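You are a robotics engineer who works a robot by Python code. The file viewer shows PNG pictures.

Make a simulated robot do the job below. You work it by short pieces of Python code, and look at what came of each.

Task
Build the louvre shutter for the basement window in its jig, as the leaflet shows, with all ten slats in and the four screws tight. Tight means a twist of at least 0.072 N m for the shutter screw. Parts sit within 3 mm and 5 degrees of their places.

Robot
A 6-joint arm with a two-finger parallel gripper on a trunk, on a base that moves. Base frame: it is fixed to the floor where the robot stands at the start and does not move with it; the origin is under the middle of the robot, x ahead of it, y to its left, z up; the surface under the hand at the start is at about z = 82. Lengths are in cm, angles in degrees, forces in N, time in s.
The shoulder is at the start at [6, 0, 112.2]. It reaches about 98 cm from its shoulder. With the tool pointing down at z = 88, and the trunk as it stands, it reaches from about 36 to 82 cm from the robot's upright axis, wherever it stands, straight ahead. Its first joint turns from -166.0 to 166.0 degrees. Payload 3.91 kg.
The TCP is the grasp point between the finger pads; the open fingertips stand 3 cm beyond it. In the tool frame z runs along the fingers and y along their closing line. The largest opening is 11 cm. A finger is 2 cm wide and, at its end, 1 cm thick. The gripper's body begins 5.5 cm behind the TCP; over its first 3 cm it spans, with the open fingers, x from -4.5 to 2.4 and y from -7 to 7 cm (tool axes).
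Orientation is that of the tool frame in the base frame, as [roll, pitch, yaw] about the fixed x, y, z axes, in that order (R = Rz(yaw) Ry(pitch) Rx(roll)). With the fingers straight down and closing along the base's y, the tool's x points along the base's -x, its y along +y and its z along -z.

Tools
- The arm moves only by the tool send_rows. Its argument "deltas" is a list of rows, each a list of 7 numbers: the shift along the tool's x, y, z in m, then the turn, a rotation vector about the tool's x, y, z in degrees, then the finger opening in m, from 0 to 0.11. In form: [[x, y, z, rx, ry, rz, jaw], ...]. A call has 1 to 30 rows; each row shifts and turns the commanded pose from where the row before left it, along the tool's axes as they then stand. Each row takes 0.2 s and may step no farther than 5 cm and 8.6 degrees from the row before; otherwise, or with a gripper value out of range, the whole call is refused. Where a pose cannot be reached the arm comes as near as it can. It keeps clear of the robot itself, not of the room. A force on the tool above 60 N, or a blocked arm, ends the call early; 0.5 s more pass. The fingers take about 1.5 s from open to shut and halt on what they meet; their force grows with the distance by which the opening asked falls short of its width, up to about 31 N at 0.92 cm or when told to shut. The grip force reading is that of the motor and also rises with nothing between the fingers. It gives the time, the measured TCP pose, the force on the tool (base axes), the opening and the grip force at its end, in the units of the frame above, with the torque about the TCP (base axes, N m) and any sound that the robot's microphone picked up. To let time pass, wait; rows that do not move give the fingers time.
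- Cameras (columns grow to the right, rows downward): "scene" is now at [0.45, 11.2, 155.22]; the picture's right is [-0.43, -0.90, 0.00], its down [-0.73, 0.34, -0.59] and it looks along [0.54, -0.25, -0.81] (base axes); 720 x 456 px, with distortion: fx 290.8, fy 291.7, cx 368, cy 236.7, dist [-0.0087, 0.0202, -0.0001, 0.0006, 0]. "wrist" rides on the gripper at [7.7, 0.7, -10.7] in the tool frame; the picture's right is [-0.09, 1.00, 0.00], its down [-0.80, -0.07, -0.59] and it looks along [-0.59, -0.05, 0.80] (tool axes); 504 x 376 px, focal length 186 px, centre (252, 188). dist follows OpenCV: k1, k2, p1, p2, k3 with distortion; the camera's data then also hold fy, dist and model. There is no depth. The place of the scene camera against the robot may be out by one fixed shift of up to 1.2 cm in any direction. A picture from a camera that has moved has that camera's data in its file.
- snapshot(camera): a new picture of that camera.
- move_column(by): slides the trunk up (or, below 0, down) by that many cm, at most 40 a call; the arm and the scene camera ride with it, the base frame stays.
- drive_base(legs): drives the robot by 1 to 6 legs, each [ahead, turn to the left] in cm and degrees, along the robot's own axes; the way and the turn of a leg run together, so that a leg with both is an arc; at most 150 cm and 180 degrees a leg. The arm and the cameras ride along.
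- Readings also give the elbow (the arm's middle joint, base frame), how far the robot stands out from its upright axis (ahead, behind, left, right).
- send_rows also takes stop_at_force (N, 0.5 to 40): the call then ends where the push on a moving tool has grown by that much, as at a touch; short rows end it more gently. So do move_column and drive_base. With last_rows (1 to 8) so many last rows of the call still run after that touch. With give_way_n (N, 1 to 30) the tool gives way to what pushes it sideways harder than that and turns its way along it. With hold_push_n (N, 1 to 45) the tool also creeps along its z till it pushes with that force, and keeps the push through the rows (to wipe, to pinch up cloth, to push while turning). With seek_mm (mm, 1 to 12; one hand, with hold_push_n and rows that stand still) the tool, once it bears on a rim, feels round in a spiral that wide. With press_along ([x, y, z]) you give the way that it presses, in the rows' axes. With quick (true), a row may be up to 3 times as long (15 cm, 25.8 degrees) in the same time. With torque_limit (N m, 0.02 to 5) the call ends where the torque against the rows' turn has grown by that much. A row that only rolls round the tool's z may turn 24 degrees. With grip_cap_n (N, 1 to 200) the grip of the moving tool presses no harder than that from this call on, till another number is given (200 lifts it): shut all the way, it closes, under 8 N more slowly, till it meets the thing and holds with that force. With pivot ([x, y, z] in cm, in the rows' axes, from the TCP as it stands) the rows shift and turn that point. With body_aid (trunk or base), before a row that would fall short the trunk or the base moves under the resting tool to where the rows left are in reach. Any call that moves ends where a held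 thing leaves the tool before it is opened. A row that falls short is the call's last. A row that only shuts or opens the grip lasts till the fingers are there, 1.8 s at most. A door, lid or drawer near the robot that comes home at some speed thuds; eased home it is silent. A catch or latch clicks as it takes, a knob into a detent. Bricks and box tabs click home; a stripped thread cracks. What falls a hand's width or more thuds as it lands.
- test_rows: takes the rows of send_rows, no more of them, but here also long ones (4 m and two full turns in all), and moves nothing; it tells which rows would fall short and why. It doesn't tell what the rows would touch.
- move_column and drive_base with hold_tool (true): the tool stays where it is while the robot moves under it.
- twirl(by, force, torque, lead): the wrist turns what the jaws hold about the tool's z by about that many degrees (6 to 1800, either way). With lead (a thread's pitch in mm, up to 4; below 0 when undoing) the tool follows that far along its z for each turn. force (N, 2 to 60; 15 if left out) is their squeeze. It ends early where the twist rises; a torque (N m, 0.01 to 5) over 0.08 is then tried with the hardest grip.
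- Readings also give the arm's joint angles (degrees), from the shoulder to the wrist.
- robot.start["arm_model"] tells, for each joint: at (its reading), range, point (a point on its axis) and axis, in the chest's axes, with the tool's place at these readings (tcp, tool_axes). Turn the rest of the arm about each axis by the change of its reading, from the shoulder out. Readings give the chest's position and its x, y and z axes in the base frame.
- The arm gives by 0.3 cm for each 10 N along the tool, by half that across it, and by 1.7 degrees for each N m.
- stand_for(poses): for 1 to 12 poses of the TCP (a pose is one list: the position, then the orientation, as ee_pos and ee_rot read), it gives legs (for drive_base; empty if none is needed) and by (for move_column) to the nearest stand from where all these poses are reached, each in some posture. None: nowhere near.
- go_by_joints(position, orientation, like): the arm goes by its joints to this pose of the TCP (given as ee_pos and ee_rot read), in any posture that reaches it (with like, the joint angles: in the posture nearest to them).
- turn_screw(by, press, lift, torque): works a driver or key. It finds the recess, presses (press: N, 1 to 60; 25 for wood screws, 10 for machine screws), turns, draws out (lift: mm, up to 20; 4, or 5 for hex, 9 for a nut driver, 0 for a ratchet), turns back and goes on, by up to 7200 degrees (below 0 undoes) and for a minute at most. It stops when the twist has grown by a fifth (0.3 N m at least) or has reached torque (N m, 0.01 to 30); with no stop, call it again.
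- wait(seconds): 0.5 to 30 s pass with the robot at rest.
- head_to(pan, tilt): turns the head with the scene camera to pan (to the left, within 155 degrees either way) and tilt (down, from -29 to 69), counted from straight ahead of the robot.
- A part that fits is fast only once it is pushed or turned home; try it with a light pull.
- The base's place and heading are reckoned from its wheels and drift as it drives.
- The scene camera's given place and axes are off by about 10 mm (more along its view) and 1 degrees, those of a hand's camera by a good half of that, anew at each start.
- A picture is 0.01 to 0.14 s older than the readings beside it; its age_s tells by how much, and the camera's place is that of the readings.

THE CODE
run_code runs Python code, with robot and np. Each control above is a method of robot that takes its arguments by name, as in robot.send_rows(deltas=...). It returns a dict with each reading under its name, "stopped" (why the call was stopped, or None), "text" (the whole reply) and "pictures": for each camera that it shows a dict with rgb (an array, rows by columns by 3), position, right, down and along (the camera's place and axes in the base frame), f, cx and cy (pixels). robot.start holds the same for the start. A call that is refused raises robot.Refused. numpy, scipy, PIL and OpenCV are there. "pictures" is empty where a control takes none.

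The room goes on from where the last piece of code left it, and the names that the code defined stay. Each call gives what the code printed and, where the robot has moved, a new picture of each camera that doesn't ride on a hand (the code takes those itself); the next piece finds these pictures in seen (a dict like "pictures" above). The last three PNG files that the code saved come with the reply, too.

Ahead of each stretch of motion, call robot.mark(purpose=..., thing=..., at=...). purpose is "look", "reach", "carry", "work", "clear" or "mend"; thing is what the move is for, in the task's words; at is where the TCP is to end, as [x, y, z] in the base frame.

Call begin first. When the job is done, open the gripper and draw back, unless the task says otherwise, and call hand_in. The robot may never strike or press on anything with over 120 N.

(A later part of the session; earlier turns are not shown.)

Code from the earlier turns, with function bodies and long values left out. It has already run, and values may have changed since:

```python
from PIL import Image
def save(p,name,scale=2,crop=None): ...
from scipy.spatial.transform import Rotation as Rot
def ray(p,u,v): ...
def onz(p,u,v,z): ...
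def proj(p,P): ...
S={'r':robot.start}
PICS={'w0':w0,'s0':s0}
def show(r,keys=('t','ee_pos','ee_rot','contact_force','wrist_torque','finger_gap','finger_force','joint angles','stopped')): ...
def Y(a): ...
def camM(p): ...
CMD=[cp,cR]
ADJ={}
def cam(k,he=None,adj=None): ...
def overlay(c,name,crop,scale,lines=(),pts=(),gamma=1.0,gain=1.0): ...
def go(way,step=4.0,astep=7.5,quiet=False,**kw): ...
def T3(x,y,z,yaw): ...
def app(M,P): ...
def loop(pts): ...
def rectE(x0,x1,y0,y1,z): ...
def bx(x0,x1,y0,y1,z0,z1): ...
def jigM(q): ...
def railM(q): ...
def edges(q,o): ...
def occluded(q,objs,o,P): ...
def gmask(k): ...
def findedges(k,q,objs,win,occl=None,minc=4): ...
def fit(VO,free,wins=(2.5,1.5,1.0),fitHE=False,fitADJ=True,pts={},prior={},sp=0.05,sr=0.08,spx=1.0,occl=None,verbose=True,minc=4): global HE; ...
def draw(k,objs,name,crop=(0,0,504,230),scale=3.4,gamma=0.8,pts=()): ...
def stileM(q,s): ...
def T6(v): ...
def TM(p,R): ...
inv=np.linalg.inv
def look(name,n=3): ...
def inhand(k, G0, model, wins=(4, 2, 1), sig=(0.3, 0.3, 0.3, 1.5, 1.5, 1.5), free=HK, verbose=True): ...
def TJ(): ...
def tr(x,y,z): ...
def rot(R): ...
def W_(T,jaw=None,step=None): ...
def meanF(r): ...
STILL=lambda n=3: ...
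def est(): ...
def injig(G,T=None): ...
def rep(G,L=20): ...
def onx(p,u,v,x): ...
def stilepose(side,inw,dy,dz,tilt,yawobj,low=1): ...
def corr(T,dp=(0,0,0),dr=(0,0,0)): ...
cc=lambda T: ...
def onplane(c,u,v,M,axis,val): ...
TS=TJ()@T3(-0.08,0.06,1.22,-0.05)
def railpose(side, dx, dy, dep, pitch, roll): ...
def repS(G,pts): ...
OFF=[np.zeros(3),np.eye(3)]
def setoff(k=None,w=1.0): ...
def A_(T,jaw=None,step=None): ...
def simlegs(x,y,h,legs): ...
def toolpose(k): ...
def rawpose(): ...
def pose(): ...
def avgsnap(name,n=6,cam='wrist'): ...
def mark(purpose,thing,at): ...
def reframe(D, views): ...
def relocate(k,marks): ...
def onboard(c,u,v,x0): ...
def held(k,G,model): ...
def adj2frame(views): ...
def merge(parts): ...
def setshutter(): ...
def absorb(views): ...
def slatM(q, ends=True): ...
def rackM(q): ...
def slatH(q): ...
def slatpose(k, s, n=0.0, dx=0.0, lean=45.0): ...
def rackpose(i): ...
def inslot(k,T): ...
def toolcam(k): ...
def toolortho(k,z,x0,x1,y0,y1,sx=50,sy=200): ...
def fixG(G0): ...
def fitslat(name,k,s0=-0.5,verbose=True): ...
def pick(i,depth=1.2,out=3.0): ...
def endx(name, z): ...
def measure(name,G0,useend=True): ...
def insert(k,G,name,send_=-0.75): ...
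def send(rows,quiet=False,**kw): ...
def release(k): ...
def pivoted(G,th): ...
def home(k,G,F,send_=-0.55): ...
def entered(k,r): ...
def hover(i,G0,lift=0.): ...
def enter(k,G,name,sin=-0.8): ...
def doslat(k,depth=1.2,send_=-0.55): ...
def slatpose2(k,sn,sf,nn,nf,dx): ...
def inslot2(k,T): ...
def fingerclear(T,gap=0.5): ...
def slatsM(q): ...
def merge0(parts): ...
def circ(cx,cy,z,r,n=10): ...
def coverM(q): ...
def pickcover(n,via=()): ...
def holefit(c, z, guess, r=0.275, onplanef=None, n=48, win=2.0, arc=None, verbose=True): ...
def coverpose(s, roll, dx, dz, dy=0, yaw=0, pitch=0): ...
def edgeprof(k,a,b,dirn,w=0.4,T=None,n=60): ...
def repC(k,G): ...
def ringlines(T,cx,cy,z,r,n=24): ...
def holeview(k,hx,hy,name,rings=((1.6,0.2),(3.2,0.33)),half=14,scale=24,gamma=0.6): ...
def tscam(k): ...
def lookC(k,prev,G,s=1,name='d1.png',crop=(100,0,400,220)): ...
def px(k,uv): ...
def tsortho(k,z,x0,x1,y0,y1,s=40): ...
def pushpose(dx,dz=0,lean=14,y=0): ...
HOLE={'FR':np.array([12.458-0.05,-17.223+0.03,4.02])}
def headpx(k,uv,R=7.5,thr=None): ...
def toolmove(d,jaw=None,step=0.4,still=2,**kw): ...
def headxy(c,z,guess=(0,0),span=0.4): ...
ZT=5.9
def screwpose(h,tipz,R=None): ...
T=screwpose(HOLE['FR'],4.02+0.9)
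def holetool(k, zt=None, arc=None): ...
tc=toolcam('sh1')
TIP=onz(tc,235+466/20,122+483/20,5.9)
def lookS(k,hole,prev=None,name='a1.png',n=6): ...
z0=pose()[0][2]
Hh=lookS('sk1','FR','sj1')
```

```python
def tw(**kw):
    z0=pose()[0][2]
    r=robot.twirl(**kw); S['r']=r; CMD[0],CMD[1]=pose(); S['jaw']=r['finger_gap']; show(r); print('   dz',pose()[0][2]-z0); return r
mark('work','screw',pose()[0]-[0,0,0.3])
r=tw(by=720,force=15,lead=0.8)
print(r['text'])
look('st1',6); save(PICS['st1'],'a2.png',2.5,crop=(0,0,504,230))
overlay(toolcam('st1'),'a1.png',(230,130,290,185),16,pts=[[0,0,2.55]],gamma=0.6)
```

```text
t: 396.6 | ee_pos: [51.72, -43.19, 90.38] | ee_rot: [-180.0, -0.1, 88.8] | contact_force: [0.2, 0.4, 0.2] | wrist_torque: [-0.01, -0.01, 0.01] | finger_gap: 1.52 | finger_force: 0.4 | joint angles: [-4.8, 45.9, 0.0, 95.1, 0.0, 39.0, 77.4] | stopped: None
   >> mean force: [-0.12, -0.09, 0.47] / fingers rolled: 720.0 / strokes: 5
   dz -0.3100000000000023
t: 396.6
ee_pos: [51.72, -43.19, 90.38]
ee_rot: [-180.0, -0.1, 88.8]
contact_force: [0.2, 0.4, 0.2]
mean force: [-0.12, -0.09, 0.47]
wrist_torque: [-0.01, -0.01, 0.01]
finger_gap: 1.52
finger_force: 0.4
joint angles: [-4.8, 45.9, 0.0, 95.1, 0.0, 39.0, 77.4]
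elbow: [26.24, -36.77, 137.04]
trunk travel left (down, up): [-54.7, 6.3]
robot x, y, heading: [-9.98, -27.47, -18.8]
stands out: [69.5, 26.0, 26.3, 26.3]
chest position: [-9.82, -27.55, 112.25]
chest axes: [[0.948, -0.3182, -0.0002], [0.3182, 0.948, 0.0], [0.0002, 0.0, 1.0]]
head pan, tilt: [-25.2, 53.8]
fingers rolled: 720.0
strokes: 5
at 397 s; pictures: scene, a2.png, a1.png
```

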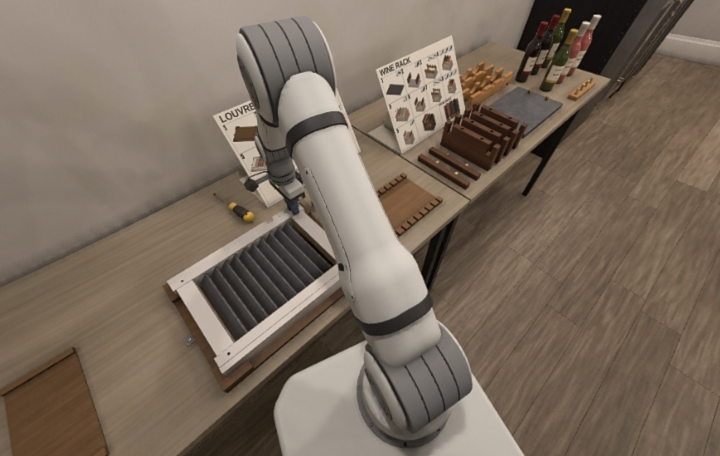

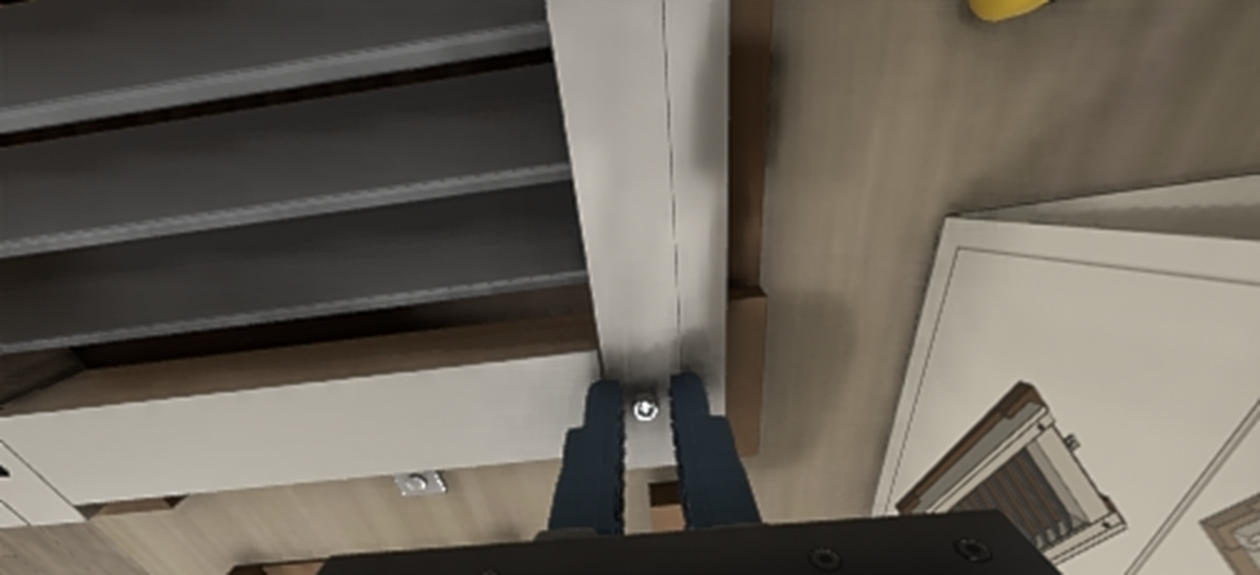

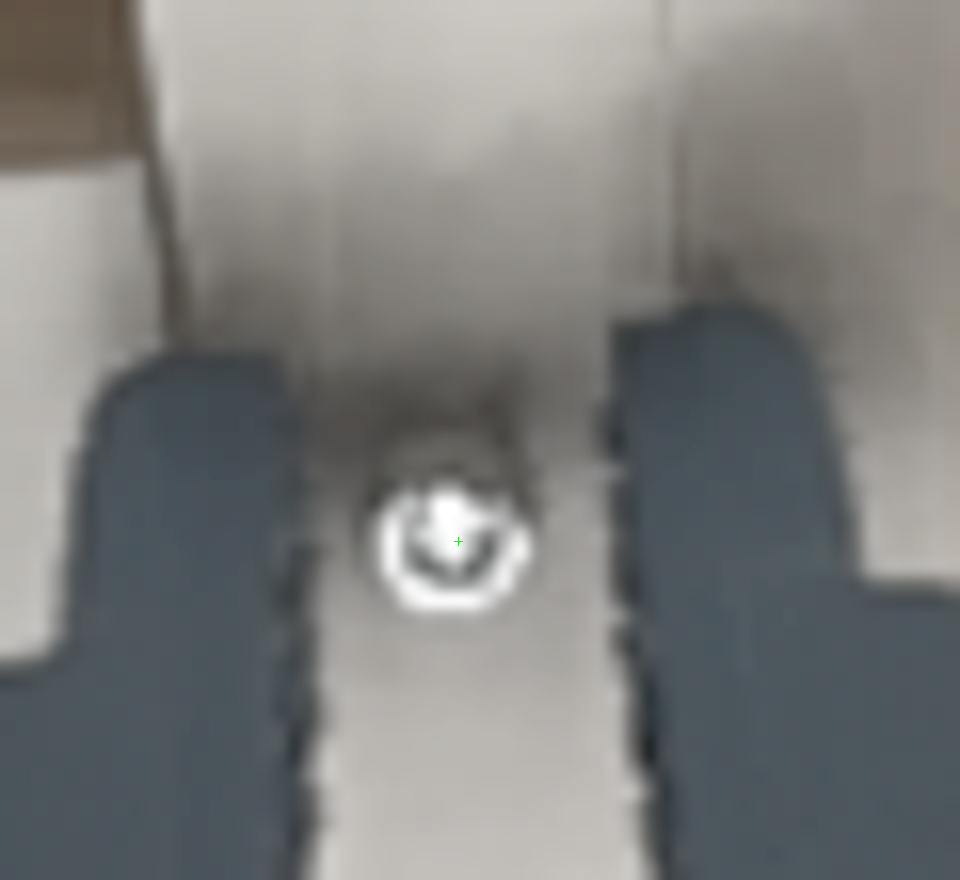

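```python
ADJ['st1']=ADJ['sk1'].copy(); fit({'st1':['S']},[],wins=(2,1.5,1),sp=0.08,sr=0.1)
def headz(k,uv,hole):
    c=tscam(k); o,d=ray(c,*uv); h=HOLE[hole]; t=((h[:2]-o[:2])@d[:2])/(d[:2]@d[:2]); P=o+t*d
    print(k,'head over cover',round(P[2]-4.02,3),'side',(P[:2]-h[:2]).round(3),'tool z over cover',(cam(k)['tool'][0][2]-87.24).round(3),'reading',(PICS[k]['tp'][0][2]-87.24).round(3))
ims=[overlay(toolcam(k),None,(245,150,272,177),20,gamma=0.8) for k in('sj1','sk1','st1')]
for im in ims: im[::20,::20]=(255,0,0)
Image.fromarray(np.hstack(ims)).save('a1.png')
headz('sk1',(258.5,163.2),'FR'); headz('st1',(258.2,163.9),'FR')
draw('st1',['S'],'d1.png',crop=(130,60,330,210),scale=6)
```

```text
st1/S:n718 med0.25
{'st1': array([ 0.161,  0.025,  0.012,  0.075,  0.072, -0.136])}
sk1 head over cover 0.761 side [ 0.007 -0.   ] tool z over cover 3.331 reading 3.327
st1 head over cover 0.56 side [-0.  0.] tool z over cover 3.166 reading 3.154
at 397 s; pictures: a1.png, d1.png
```

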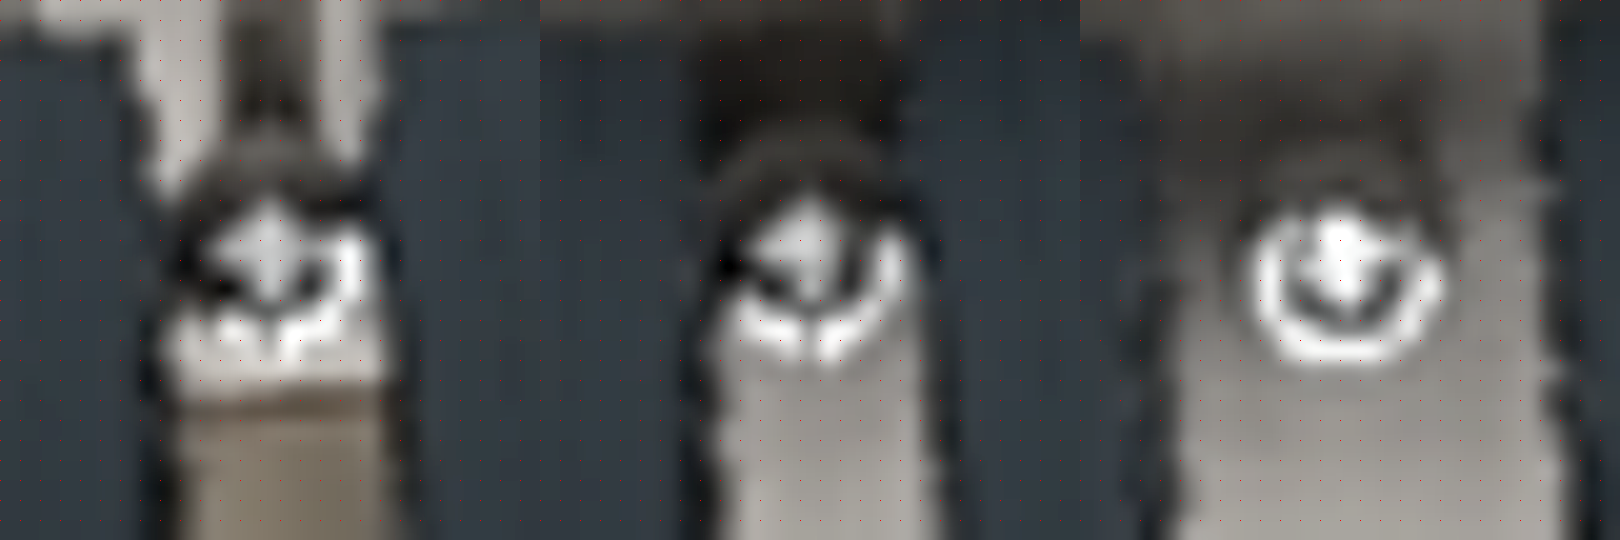

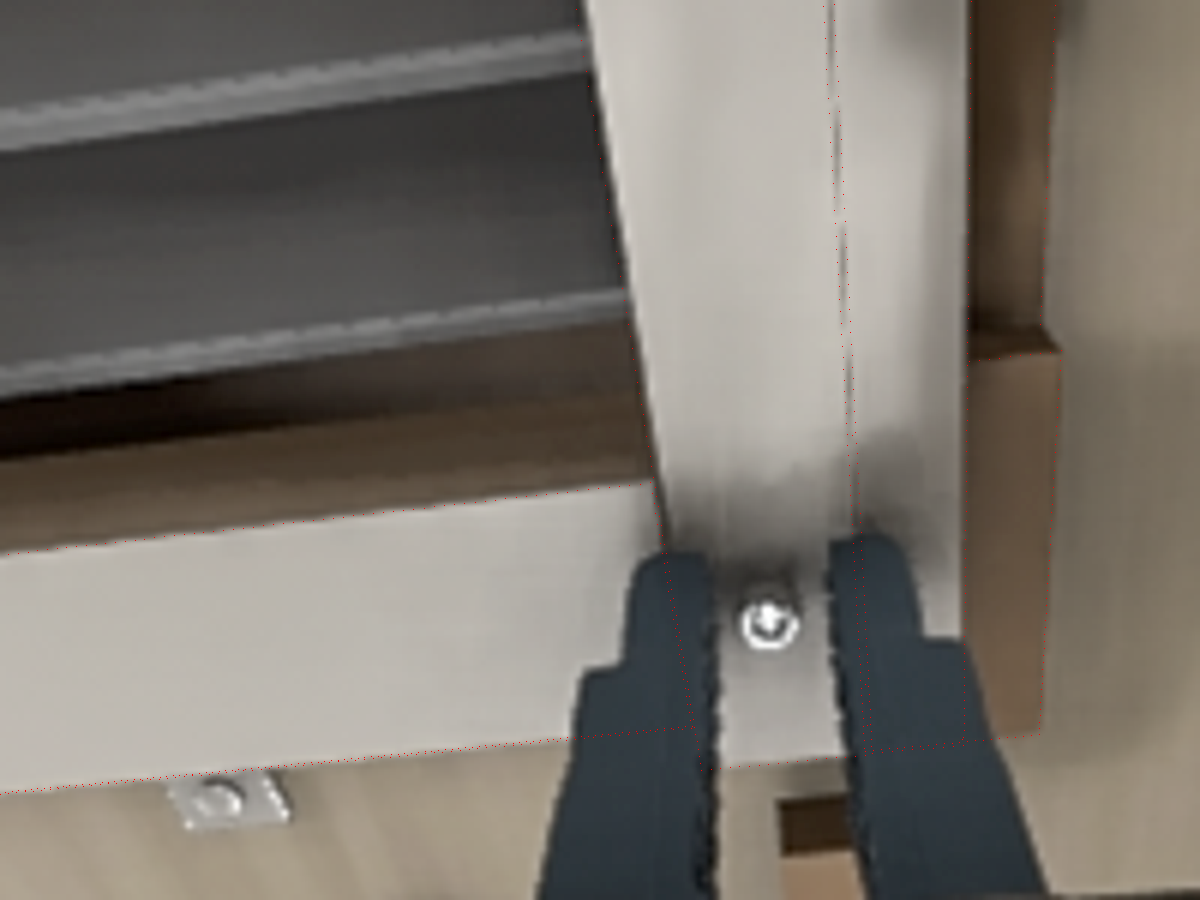

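```python
r=tw(by=1800,force=15,lead=0.15,torque=0.13)
look('su1',6); ADJ['su1']=ADJ['st1'].copy(); fit({'su1':['S']},[],wins=(2,1.5,1),sp=0.08,sr=0.1)
im=overlay(toolcam('su1'),'a1.png',(230,130,290,185),16,pts=[[0,0,2.55]],gamma=0.7)
print(cam('su1')['tool'][0][2]-87.24,PICS['su1']['tp'][0][2]-87.24)
```

```text
t: 465.0 | ee_pos: [51.78, -43.19, 90.41] | ee_rot: [-179.8, -0.3, 101.2] | contact_force: [-0.2, 0.2, 0.4] | wrist_torque: [0.01, 0.03, 0.0] | finger_gap: 1.56 | finger_force: 0.1 | joint angles: [-4.7, 46.0, 0.0, 94.8, 0.4, 39.5, 64.7] | stopped: None
   >> mean force: [-0.06, 0.16, -0.08] / fingers rolled: 849.0 / strokes: 8
   dz 0.030000000000001137

su1/S:n730 med0.24
{'su1': array([ 0.148,  0.03 ,  0.09 , -0.062,  0.032, -0.001])}
3.2192073329686224 3.1290024793045603
at 465 s; pictures: scene, a1.png
```

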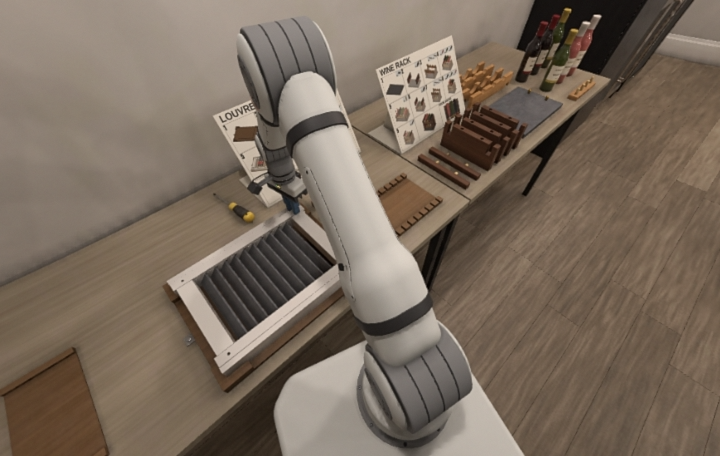

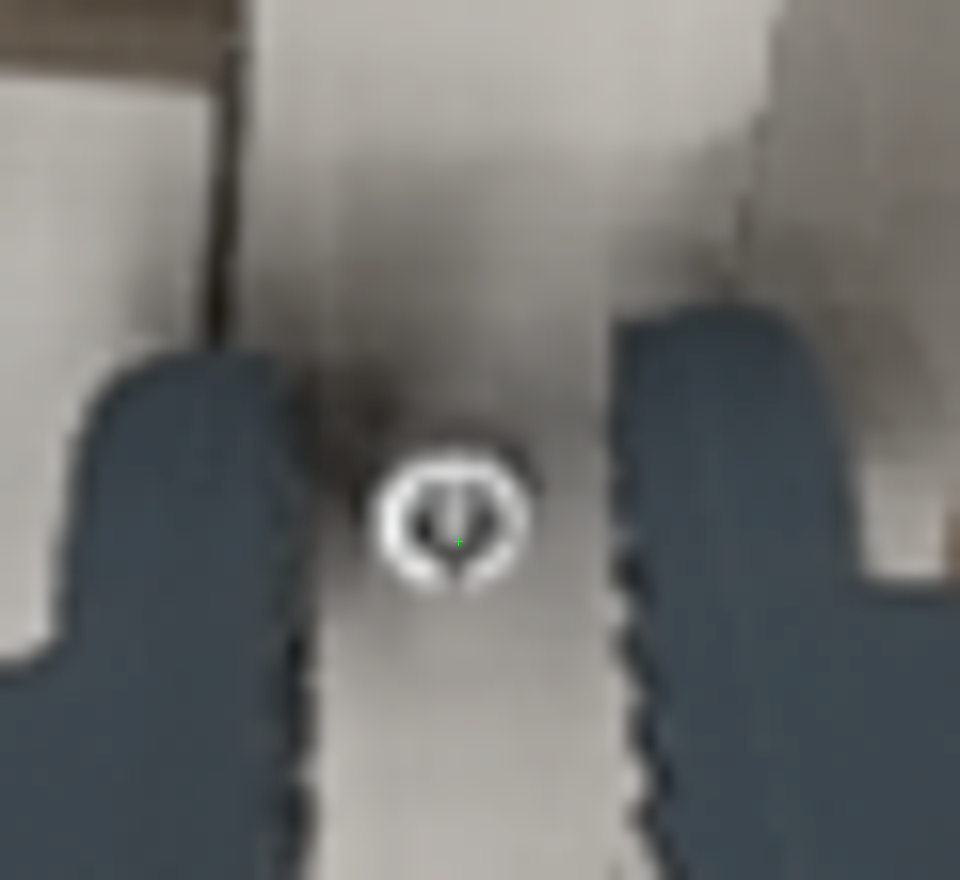

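```python
print(r['text']); print({k:v for k,v in r.items() if k not in('text','pictures')})
headz('su1',(230+452/16,130+521/16),'FR')
```

```text
t: 465.0
ee_pos: [51.78, -43.19, 90.41]
ee_rot: [-179.8, -0.3, 101.2]
contact_force: [-0.2, 0.2, 0.4]
mean force: [-0.06, 0.16, -0.08]
wrist_torque: [0.01, 0.03, 0.0]
finger_gap: 1.56
finger_force: 0.1
joint angles: [-4.7, 46.0, 0.0, 94.8, 0.4, 39.5, 64.7]
elbow: [26.24, -36.77, 137.04]
trunk travel left (down, up): [-54.7, 6.3]
robot x, y, heading: [-9.98, -27.47, -18.8]
stands out: [69.5, 26.0, 26.3, 26.3]
chest position: [-9.82, -27.55, 112.25]
chest axes: [[0.948, -0.3182, -0.0002], [0.3182, 0.948, 0.0], [0.0002, 0.0, 1.0]]
head pan, tilt: [-25.2, 53.8]
fingers rolled: 849.0
strokes: 8
{'stopped': None, 't': 465.0, 'ee_pos': [51.78, -43.19, 90.41], 'ee_rot': [-179.8, -0.3, 101.2], 'contact_force': [-0.2, 0.2, 0.4], 'mean force': [-0.06, 0.16, -0.08], 'wrist_torque': [0.01, 0.03, 0.0], 'finger_gap': 1.56, 'finger_force': 0.1, 'joint angles': [-4.7, 46.0, 0.0, 94.8, 0.4, 39.5, 64.7], 'elbow': [26.24, -36.77, 137.04], 'trunk travel left (down, up)': [-54.7, 6.3], 'robot x, y, heading': [-9.98, -27.47, -18.8], 'stands out': [69.5, 26.0, 26.3, 26.3], 'chest position': [-9.82, -27.55, 112.25], 'chest axes': [[0.948, -0.3182, -0.0002], [0.3182, 0.948, 0.0], [0.0002, 0.0, 1.0]], 'head pan, tilt': [-25.2, 53.8], 'fingers rolled': 849.0, 'strokes': 8}
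su1 head over cover 0.41 side [-0.003 -0.   ] tool z over cover 3.219 reading 3.129
at 465 s; pictures: none, as the robot has not moved
```

```python
def tq(n=12):
    T=[];F=[]
    for i in range(n):
        q=robot.snapshot(camera='wrist')
        if 'wrist_torque' not in q: break
        T.append(q['wrist_torque']);F.append(q['contact_force'])
    return (np.mean(T,0),np.std(T,0),np.mean(F,0)) if T else list(q)
print('open',tq())
r=robot.send_rows(deltas=[[0,0,0,0,0,0,0.0]]+[[0]*7]); show(r); print('shut',tq())
r=robot.send_rows(deltas=[[0,0,0,0,0,3,0.0]]*14+[[0]*7]*2,torque_limit=0.13); S['r']=r; S['jaw']=0; CMD[0],CMD[1]=pose(); show(r); print(tq())
```

```text
open ['stopped', 'text', 'taken', 'pictures']
t: 466.0 | ee_pos: [51.75, -43.13, 90.42] | ee_rot: [-179.8, -0.4, 101.0] | contact_force: [-0.1, -0.2, -0.3] | wrist_torque: [0.01, 0.02, 0.01] | finger_gap: 0.78 | finger_force: 31.2 | joint angles: [-4.7, 45.9, 0.0, 94.9, 0.4, 39.4, 64.8] | stopped: None
   >> mean force: [0.2, 0.25, -0.12] / joints allow a turn about the tool's z of: [100.0, -230.0]
shut ['stopped', 'text', 'taken', 'pictures']
t: 469.3 | ee_pos: [51.75, -43.18, 90.42] | ee_rot: [-179.7, -0.2, 59.0] | contact_force: [-0.3, 1.1, 0.4] | wrist_torque: [0.02, 0.02, 0.05] | finger_gap: 0.78 | finger_force: 30.8 | joint angles: [-4.7, 45.9, 0.0, 95.1, 0.5, 39.2, 106.7] | stopped: None
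   >> mean force: [-1.18, -0.02, 0.24] / joints allow a turn about the tool's z of: [60.0, -280.0]
['stopped', 'text', 'taken', 'pictures']
at 469 s; pictures: scene
```

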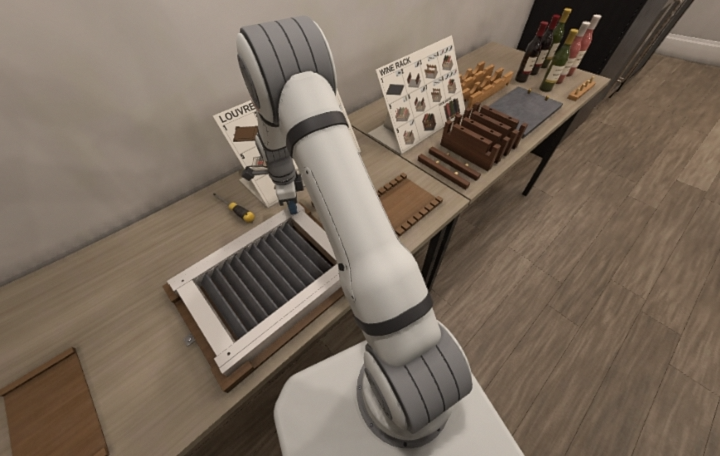

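```python
def tq(n=8):
    T=[];F=[]
    for i in range(n):
        q=robot.wait(seconds=0.5); T.append(q['wrist_torque']);F.append(meanF(q))
    S['r']=q
    print('torque',np.mean(T,0).round(3),'+-',(np.std(T,0)/np.sqrt(n)).round(3),'z:',[t[2] for t in T],'F',np.mean(F,0).round(2)); return np.mean(T,0)
tq(6)
look('sv',8)
def heads(ks,name='a1.png'):
    ims=[overlay(toolcam(k),None,(246,150,271,175),20,gamma=1.0) for k in ks]; Image.fromarray(np.hstack(ims)).save(name)
heads(['st1','su1','sv'])
```

```text
torque [ 0.003  0.022 -0.013] +- [0.007 0.008 0.007] z: [-0.01, -0.04, -0.01, 0.0, 0.01, -0.03] F [-0.91  0.22  0.03]
at 472 s; pictures: scene, a1.png
```

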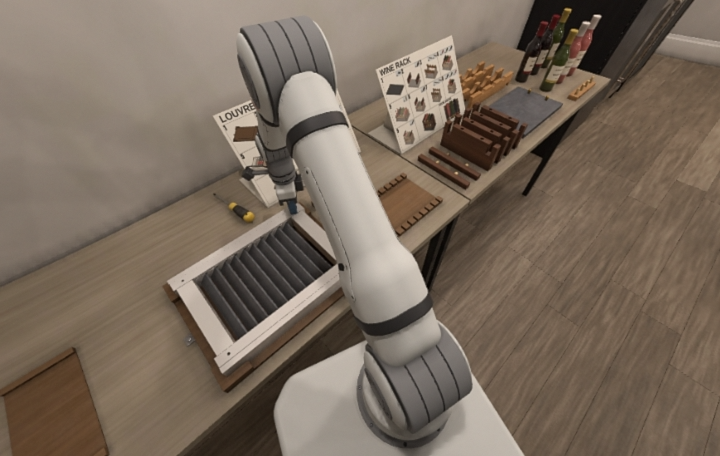

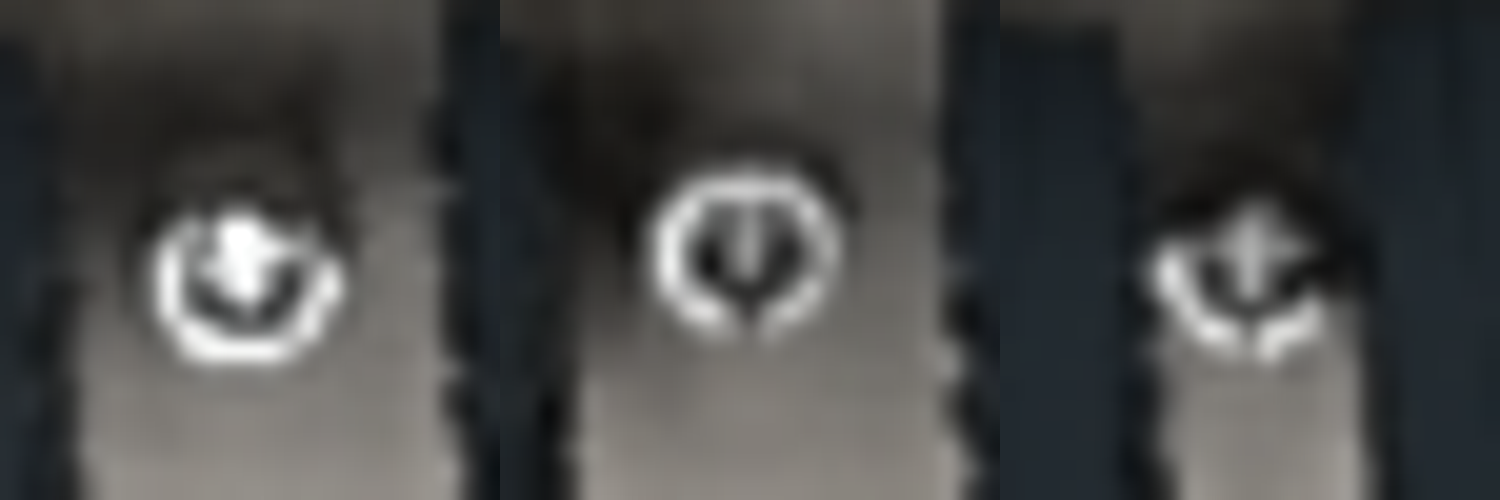

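```python
r=tw(by=720,force=15,lead=0.1,torque=0.13)
look('sw1',6); ADJ['sw1']=ADJ['st1'].copy(); fit({'sw1':['S']},[],wins=(2,1.5,1),sp=0.08,sr=0.1)
heads(['su1','sv','sw1'])
hh=headxy(toolcam('sw1'),2.8); print(hh); headz('sw1',proj(toolcam('sw1'),[hh[1],hh[2],2.8])[0],'FR')
```

```text
t: 494.6 | ee_pos: [51.69, -43.21, 90.42] | ee_rot: [-179.7, -0.2, 76.8] | contact_force: [0.1, -0.3, -0.1] | wrist_torque: [0.0, -0.04, 0.01] | finger_gap: 1.54 | finger_force: 0.0 | joint angles: [-4.7, 46.0, 0.0, 94.9, 0.4, 39.4, 89.1] | stopped: it turns too hard, or the strokes slip, at about 0.09 N m
   >> mean force: [-0.12, 0.11, 0.32] / fingers rolled: 146.0 / strokes: 3 / stopped: it turns too hard, or the strokes slip, at about 0.09 N m
   dz 0.0

sw1/S:n842 med0.25
{'sw1': array([ 0.154,  0.029,  0.029, -0.05 ,  0.057, -0.038])}
[34.76 -0.04 -0.04]
sw1 head over cover 0.426 side [ 0.017 -0.005] tool z over cover 3.256 reading 3.228
at 495 s; pictures: scene, a1.png
```

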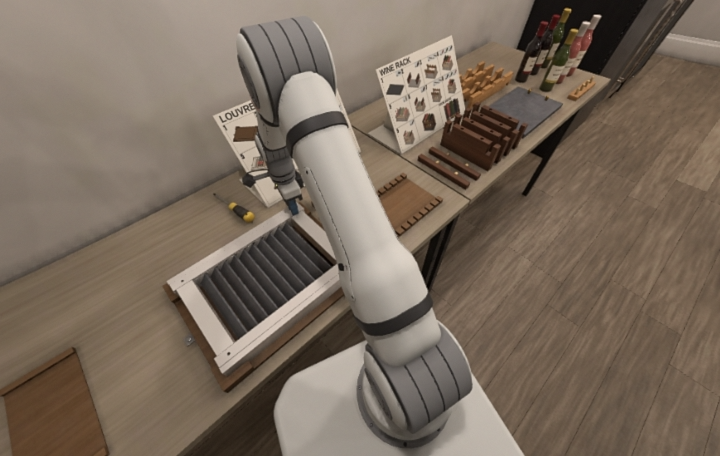

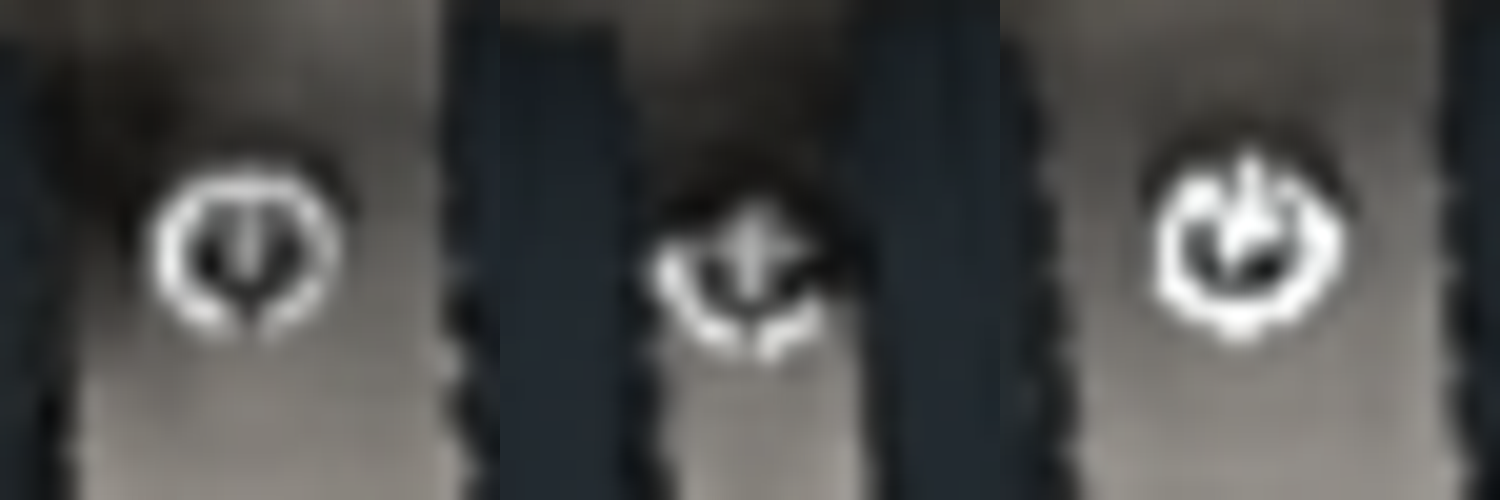

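```python
def rows(ds,**kw):
    r=robot.send_rows(deltas=ds,**kw); S['r']=r; S['jaw']=ds[-1][6]*100; CMD[0],CMD[1]=pose(); show(r); return r
g=S['r']['finger_gap']/100
r=rows([[0,0,0.0014,0,0,0,g],[0,0,0,0,0,0,0.0],[0]*7])
look('sx0',6)
r=rows([[0,0,0,0,0,2.5,0.0]]*10+[[0]*7]*2,torque_limit=0.14)
tq(6); look('sx1',6); heads(['sw1','sx0','sx1'])
```

```text
t: 495.5 | ee_pos: [51.68, -43.21, 90.38] | ee_rot: [-179.7, -0.2, 76.8] | contact_force: [-1.2, 0.6, 1.9] | wrist_torque: [0.01, 0.02, 0.0] | finger_gap: 0.77 | finger_force: 31.5 | joint angles: [-4.7, 46.0, 0.0, 94.9, 0.3, 39.4, 89.1] | stopped: None
   >> mean force: [-0.6, -0.17, 1.99] / joints allow a turn about the tool's z of: [80.0, -260.0]
t: 496.7 | ee_pos: [51.79, -43.1, 90.39] | ee_rot: [-179.8, -0.3, 71.8] | contact_force: [-0.7, 0.0, 1.7] | wrist_torque: [0.0, 0.02, 0.0] | finger_gap: 0.77 | finger_force: 30.7 | joint angles: [-4.7, 46.0, 0.0, 95.0, 0.3, 39.2, 94.1] | stopped: stopped in row 3: the torque grew by the amount asked; the commanded pose is now the measured one
   >> joints allow a turn about the tool's z of: [70.0, -260.0] / stopped in row 3: the torque grew by the amount asked; the commanded pose is now the measured one
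torque [-0.002 -0.005 -0.012] +- [0.004 0.011 0.006] z: [0.01, -0.03, -0.03, -0.01, -0.01, 0.0] F [-0.62  0.14  0.63]
at 500 s; pictures: scene, a1.png
```

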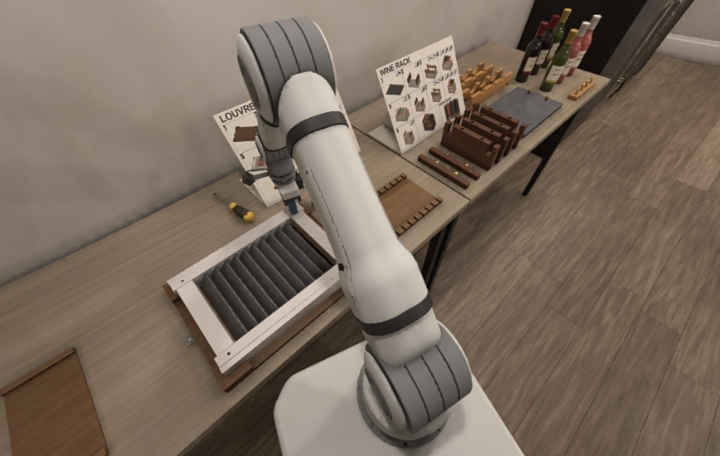

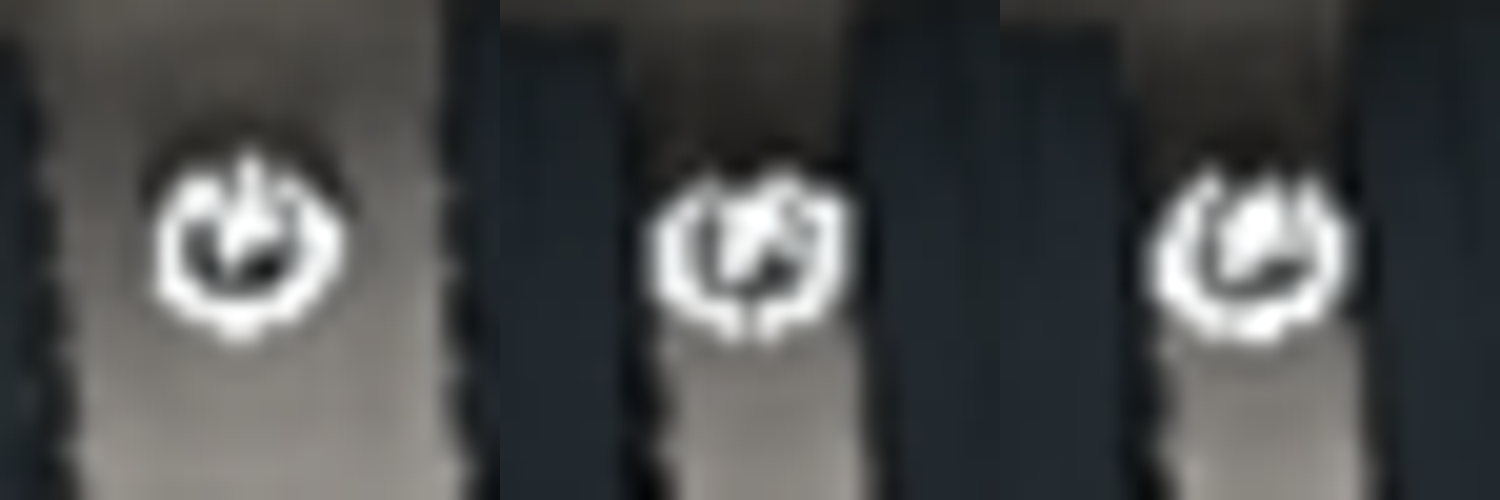

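```python
r=rows([[0,0,0,0,0,1.5,0.0]]*5)
tq(5); look('sx2',6); heads(['sx0','sx1','sx2'])
```

```text
t: 501.0 | ee_pos: [51.79, -43.09, 90.39] | ee_rot: [-179.9, -0.1, 64.6] | contact_force: [-0.2, 1.0, -0.1] | wrist_torque: [-0.01, -0.01, 0.08] | finger_gap: 0.78 | finger_force: 31.1 | joint angles: [-4.7, 46.0, 0.0, 95.1, 0.3, 39.1, 101.3] | stopped: None
   >> joints allow a turn about the tool's z of: [70.0, -270.0]
torque [0.004 0.    0.016] +- [0.006 0.01  0.009] z: [0.03, 0.01, 0.02, 0.04, -0.02] F [-0.64  0.01  0.71]
at 504 s; pictures: scene, a1.png
```

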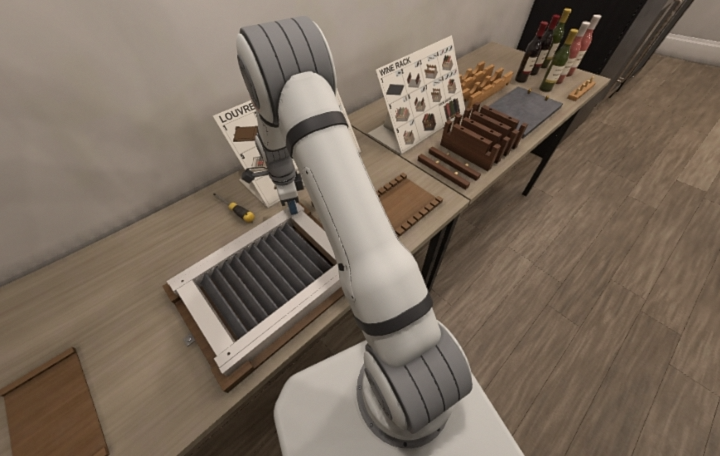

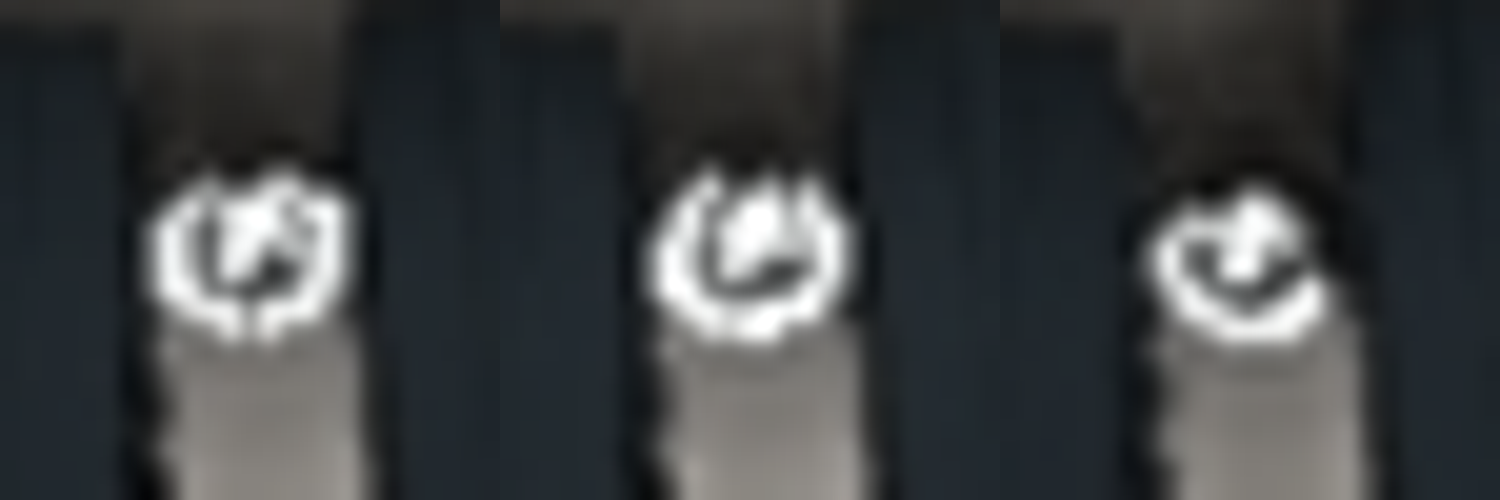

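```python
SC={i:np.array([54.13+0.02*(i-1),-52.84-3.995*(i-1),88.15]) for i in(1,2,3,4)}
def toscrew(i,via=()):
    mark('reach','screw',SC[i])
    Tg=TM(SC[i],Y(-90))
    go(list(via)+[W_(tr(0,0,2.4)@Tg,2.0,4.0),W_(tr(0,0,1.1)@Tg,2.0,0.5)]+STILL(2))
    k=f'sp{i}'; look(k,6); z=cam(k)['tool'][0][2]-85.62
    h=headxy(toolcam(k),z); print('tool z',cam(k)['tool'][0][2],'head',h,z)
    overlay(toolcam(k),'a1.png',(220,120,300,200),9,pts=[[0,0,z],[h[1],h[2],z]]); return h,z
mark('clear','screw',pose()[0]+[0,0,1.5])
go([(None,None,1.7),(CMD[0]+[0,0,1.2],None,2.0,1.2)],quiet=True)
h,z=toscrew(2,via=[(CMD[0]+[0.4,-6,0.2],Y(-100),2.0,4)])
```

```text
t: 506.9 | ee_pos: [52.74, -57.08, 89.29] | ee_rot: [-179.9, -0.5, 89.6] | contact_force: [0.1, 0.0, -0.4] | wrist_torque: [0.0, -0.02, 0.01] | finger_gap: 1.99 | finger_force: 0.0 | joint angles: [7.5, 53.3, 0.0, 81.3, 0.4, 45.6, 64.1] | stopped: None
   >> mean force: [0.18, 0.55, 0.09] / joints allow a turn about the tool's z of: [100.0, -230.0]
   meas-cmd [-0.101 -0.066  0.04 ] [0.5   0.1   0.004]
tool z 89.19660312630917 head [44.501  0.06   0.14 ] 3.576603126309166
at 507 s; pictures: scene, a1.png
```

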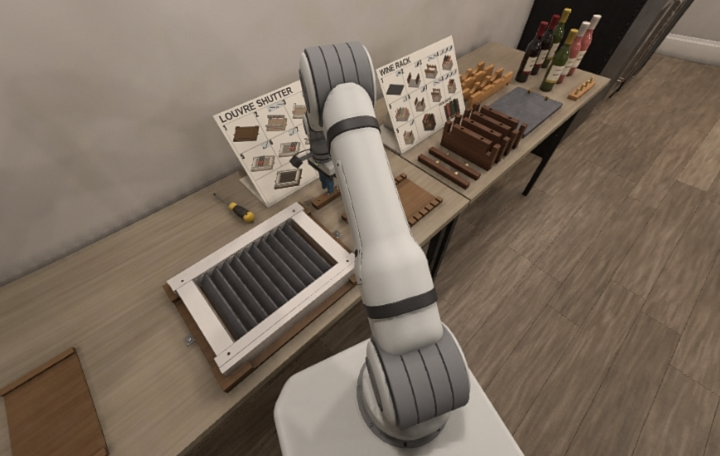

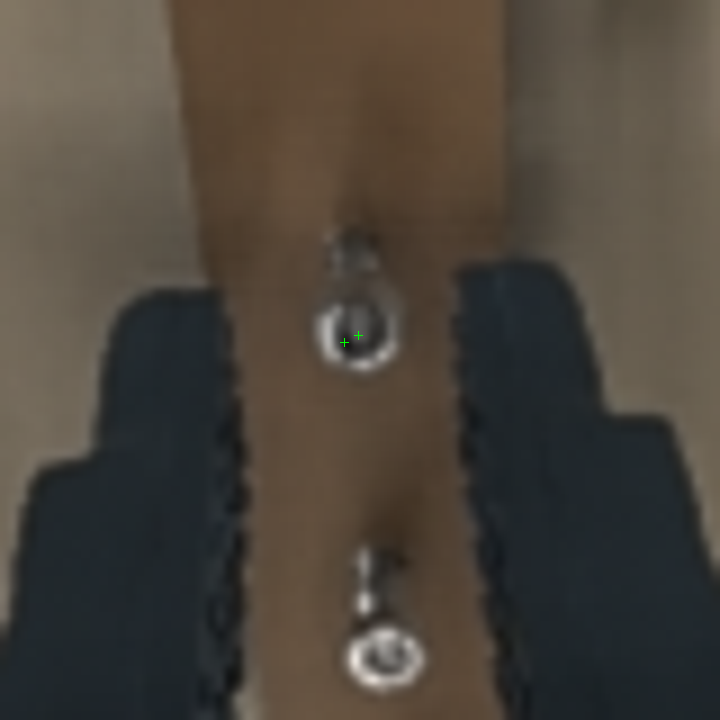

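```python
def downto(h,z,k,gain=0.75):
    R=Rot.from_rotvec(-Rot.from_matrix(pose()[1]@Y(-90).T).as_rotvec()*[0.8,0.8,0]).as_matrix()@CMD[1]
    go([(CMD[0]+CMD[1]@np.array([gain*h[1],gain*h[2],z-2.52]),R,1.5,0.4)]+STILL(2))
    look(k,6); z=cam(k)['tool'][0][2]-85.62; h=headxy(toolcam(k),z); print('tool z',cam(k)['tool'][0][2],'head',h,z)
    overlay(toolcam(k),'a1.png',(220,120,300,200),9,pts=[[0,0,z],[h[1],h[2],z]]); return h,z
h,z=downto(h,z,'sq2')
```

```text
t: 508.0 | ee_pos: [52.85, -57.13, 88.21] | ee_rot: [-179.9, 0.3, 89.6] | contact_force: [-1.2, 0.7, 0.0] | wrist_torque: [0.01, -0.04, 0.01] | finger_gap: 1.48 | finger_force: 0.1 | joint angles: [7.1, 54.4, 0.0, 81.0, -0.5, 44.5, 65.1] | stopped: None
   >> mean force: [-0.22, -0.22, -0.26] / joints allow a turn about the tool's z of: [100.0, -230.0]
   meas-cmd [-0.095 -0.16   0.017] [0.1   0.18  0.002]
tool z 88.17916559188755 head [26.44  0.02 -0.1 ] 2.559165591887549
at 508 s; pictures: scene, a1.png
```

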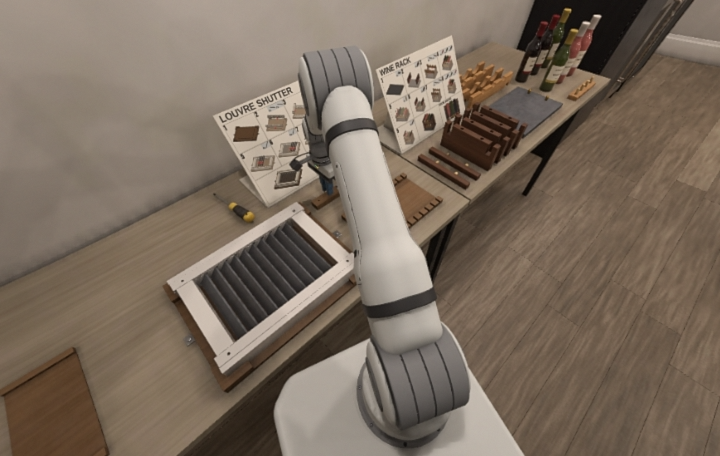

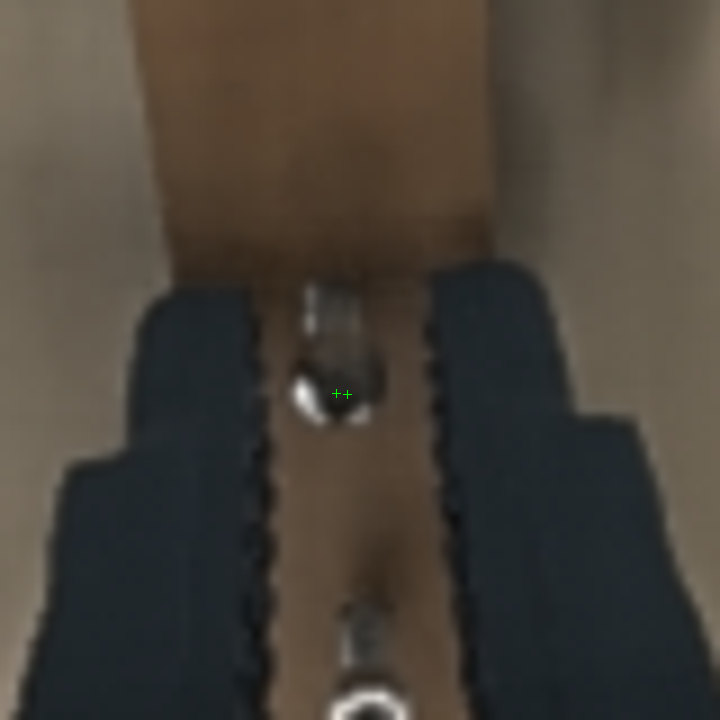

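```python
CAMT=toolcam('sq2')['position']; print(CAMT)
HOLE['NR']=np.array([-12.12,-17.22,4.02]); HOLE['FL']=np.array([12.38,17.2,4.02]); HOLE['NL']=np.array([-12.13,17.17,4.02])
def grabscrew(h,hole,R,k):
    go([(CMD[0]+CMD[1]@np.array([0,0.6*h[2],0.0]),None,1.3),(None,None,0)]+STILL(1))
    P=app(TS,HOLE[hole]); mark('carry','screw',P+[0,0,3.35])
    r=go([(CMD[0]+[0,0,1.8],None,None,0.45)],stop_at_force=6,quiet=True)
    assert not r['stopped']
    V=P-R@np.array([CAMT[0],CAMT[1],0]); V[2]=94.4
    d=V-CMD[0]; d[2]=0; d/=np.linalg.norm(d)
    top=CMD[0]+1.0*d; top[2]=94.4
    go([(top,None,None,2.4),(V,R,None,4.0)]+STILL(2))
    look(k,6); fit({k:['S']},[],wins=(3,1.5,1),sp=0.12,sr=0.15)
    hh=holefit(tscam(k),4.02,HOLE[hole][:2],r=0.34)
    holeview(k,hh[0][0],hh[0][1],'a2.png',rings=((1.6,0.25),(4.02,0.35))); print('camera at',tscam(k)['position'])
    draw(k,['S'],'d1.png',crop=(60,0,460,230),scale=3.4); return hh[0]
hh=grabscrew(h,'NR',Y(-30),'sv2')
```

```text
[  7.663   0.156 -10.986]
t: 509.2 | ee_pos: [52.86, -57.11, 88.15] | ee_rot: [-179.9, 0.3, 89.6] | contact_force: [-0.1, 0.0, -0.3] | wrist_torque: [-0.01, 0.05, -0.01] | finger_gap: 0.8 | finger_force: 31.3 | joint angles: [7.1, 54.3, 0.0, 81.2, -0.5, 44.4, 65.1] | stopped: None
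   >> mean force: [0.28, 0.09, 0.41] / joints allow a turn about the tool's z of: [100.0, -230.0]
   meas-cmd [-0.026 -0.14  -0.043] [0.1   0.18  0.002]
t: 513.2 | ee_pos: [33.73, -47.11, 94.42] | ee_rot: [179.6, -0.3, 149.5] | contact_force: [0.5, -0.1, 0.4] | wrist_torque: [0.0, 0.03, 0.0] | finger_gap: 0.8 | finger_force: 30.7 | joint angles: [6.4, 27.1, 0.0, 125.7, 0.6, 27.4, 5.1] | stopped: None
   >> mean force: [-0.17, 0.54, -0.09] / joints allow a turn about the tool's z of: [160.0, -170.0]
   meas-cmd [-0.127  0.007  0.02 ] [ 0.496  0.059 -0.098]

sv2/S:n888 med0.32
{'sv2': array([ 0.081,  0.068, -0.131, -0.118, -0.293, -0.084])}
hole [-12.191 -17.321] r 0.32 res 0.005
camera at [-12.213 -17.135  21.981]
at 513 s; pictures: scene, a2.png, d1.png
```

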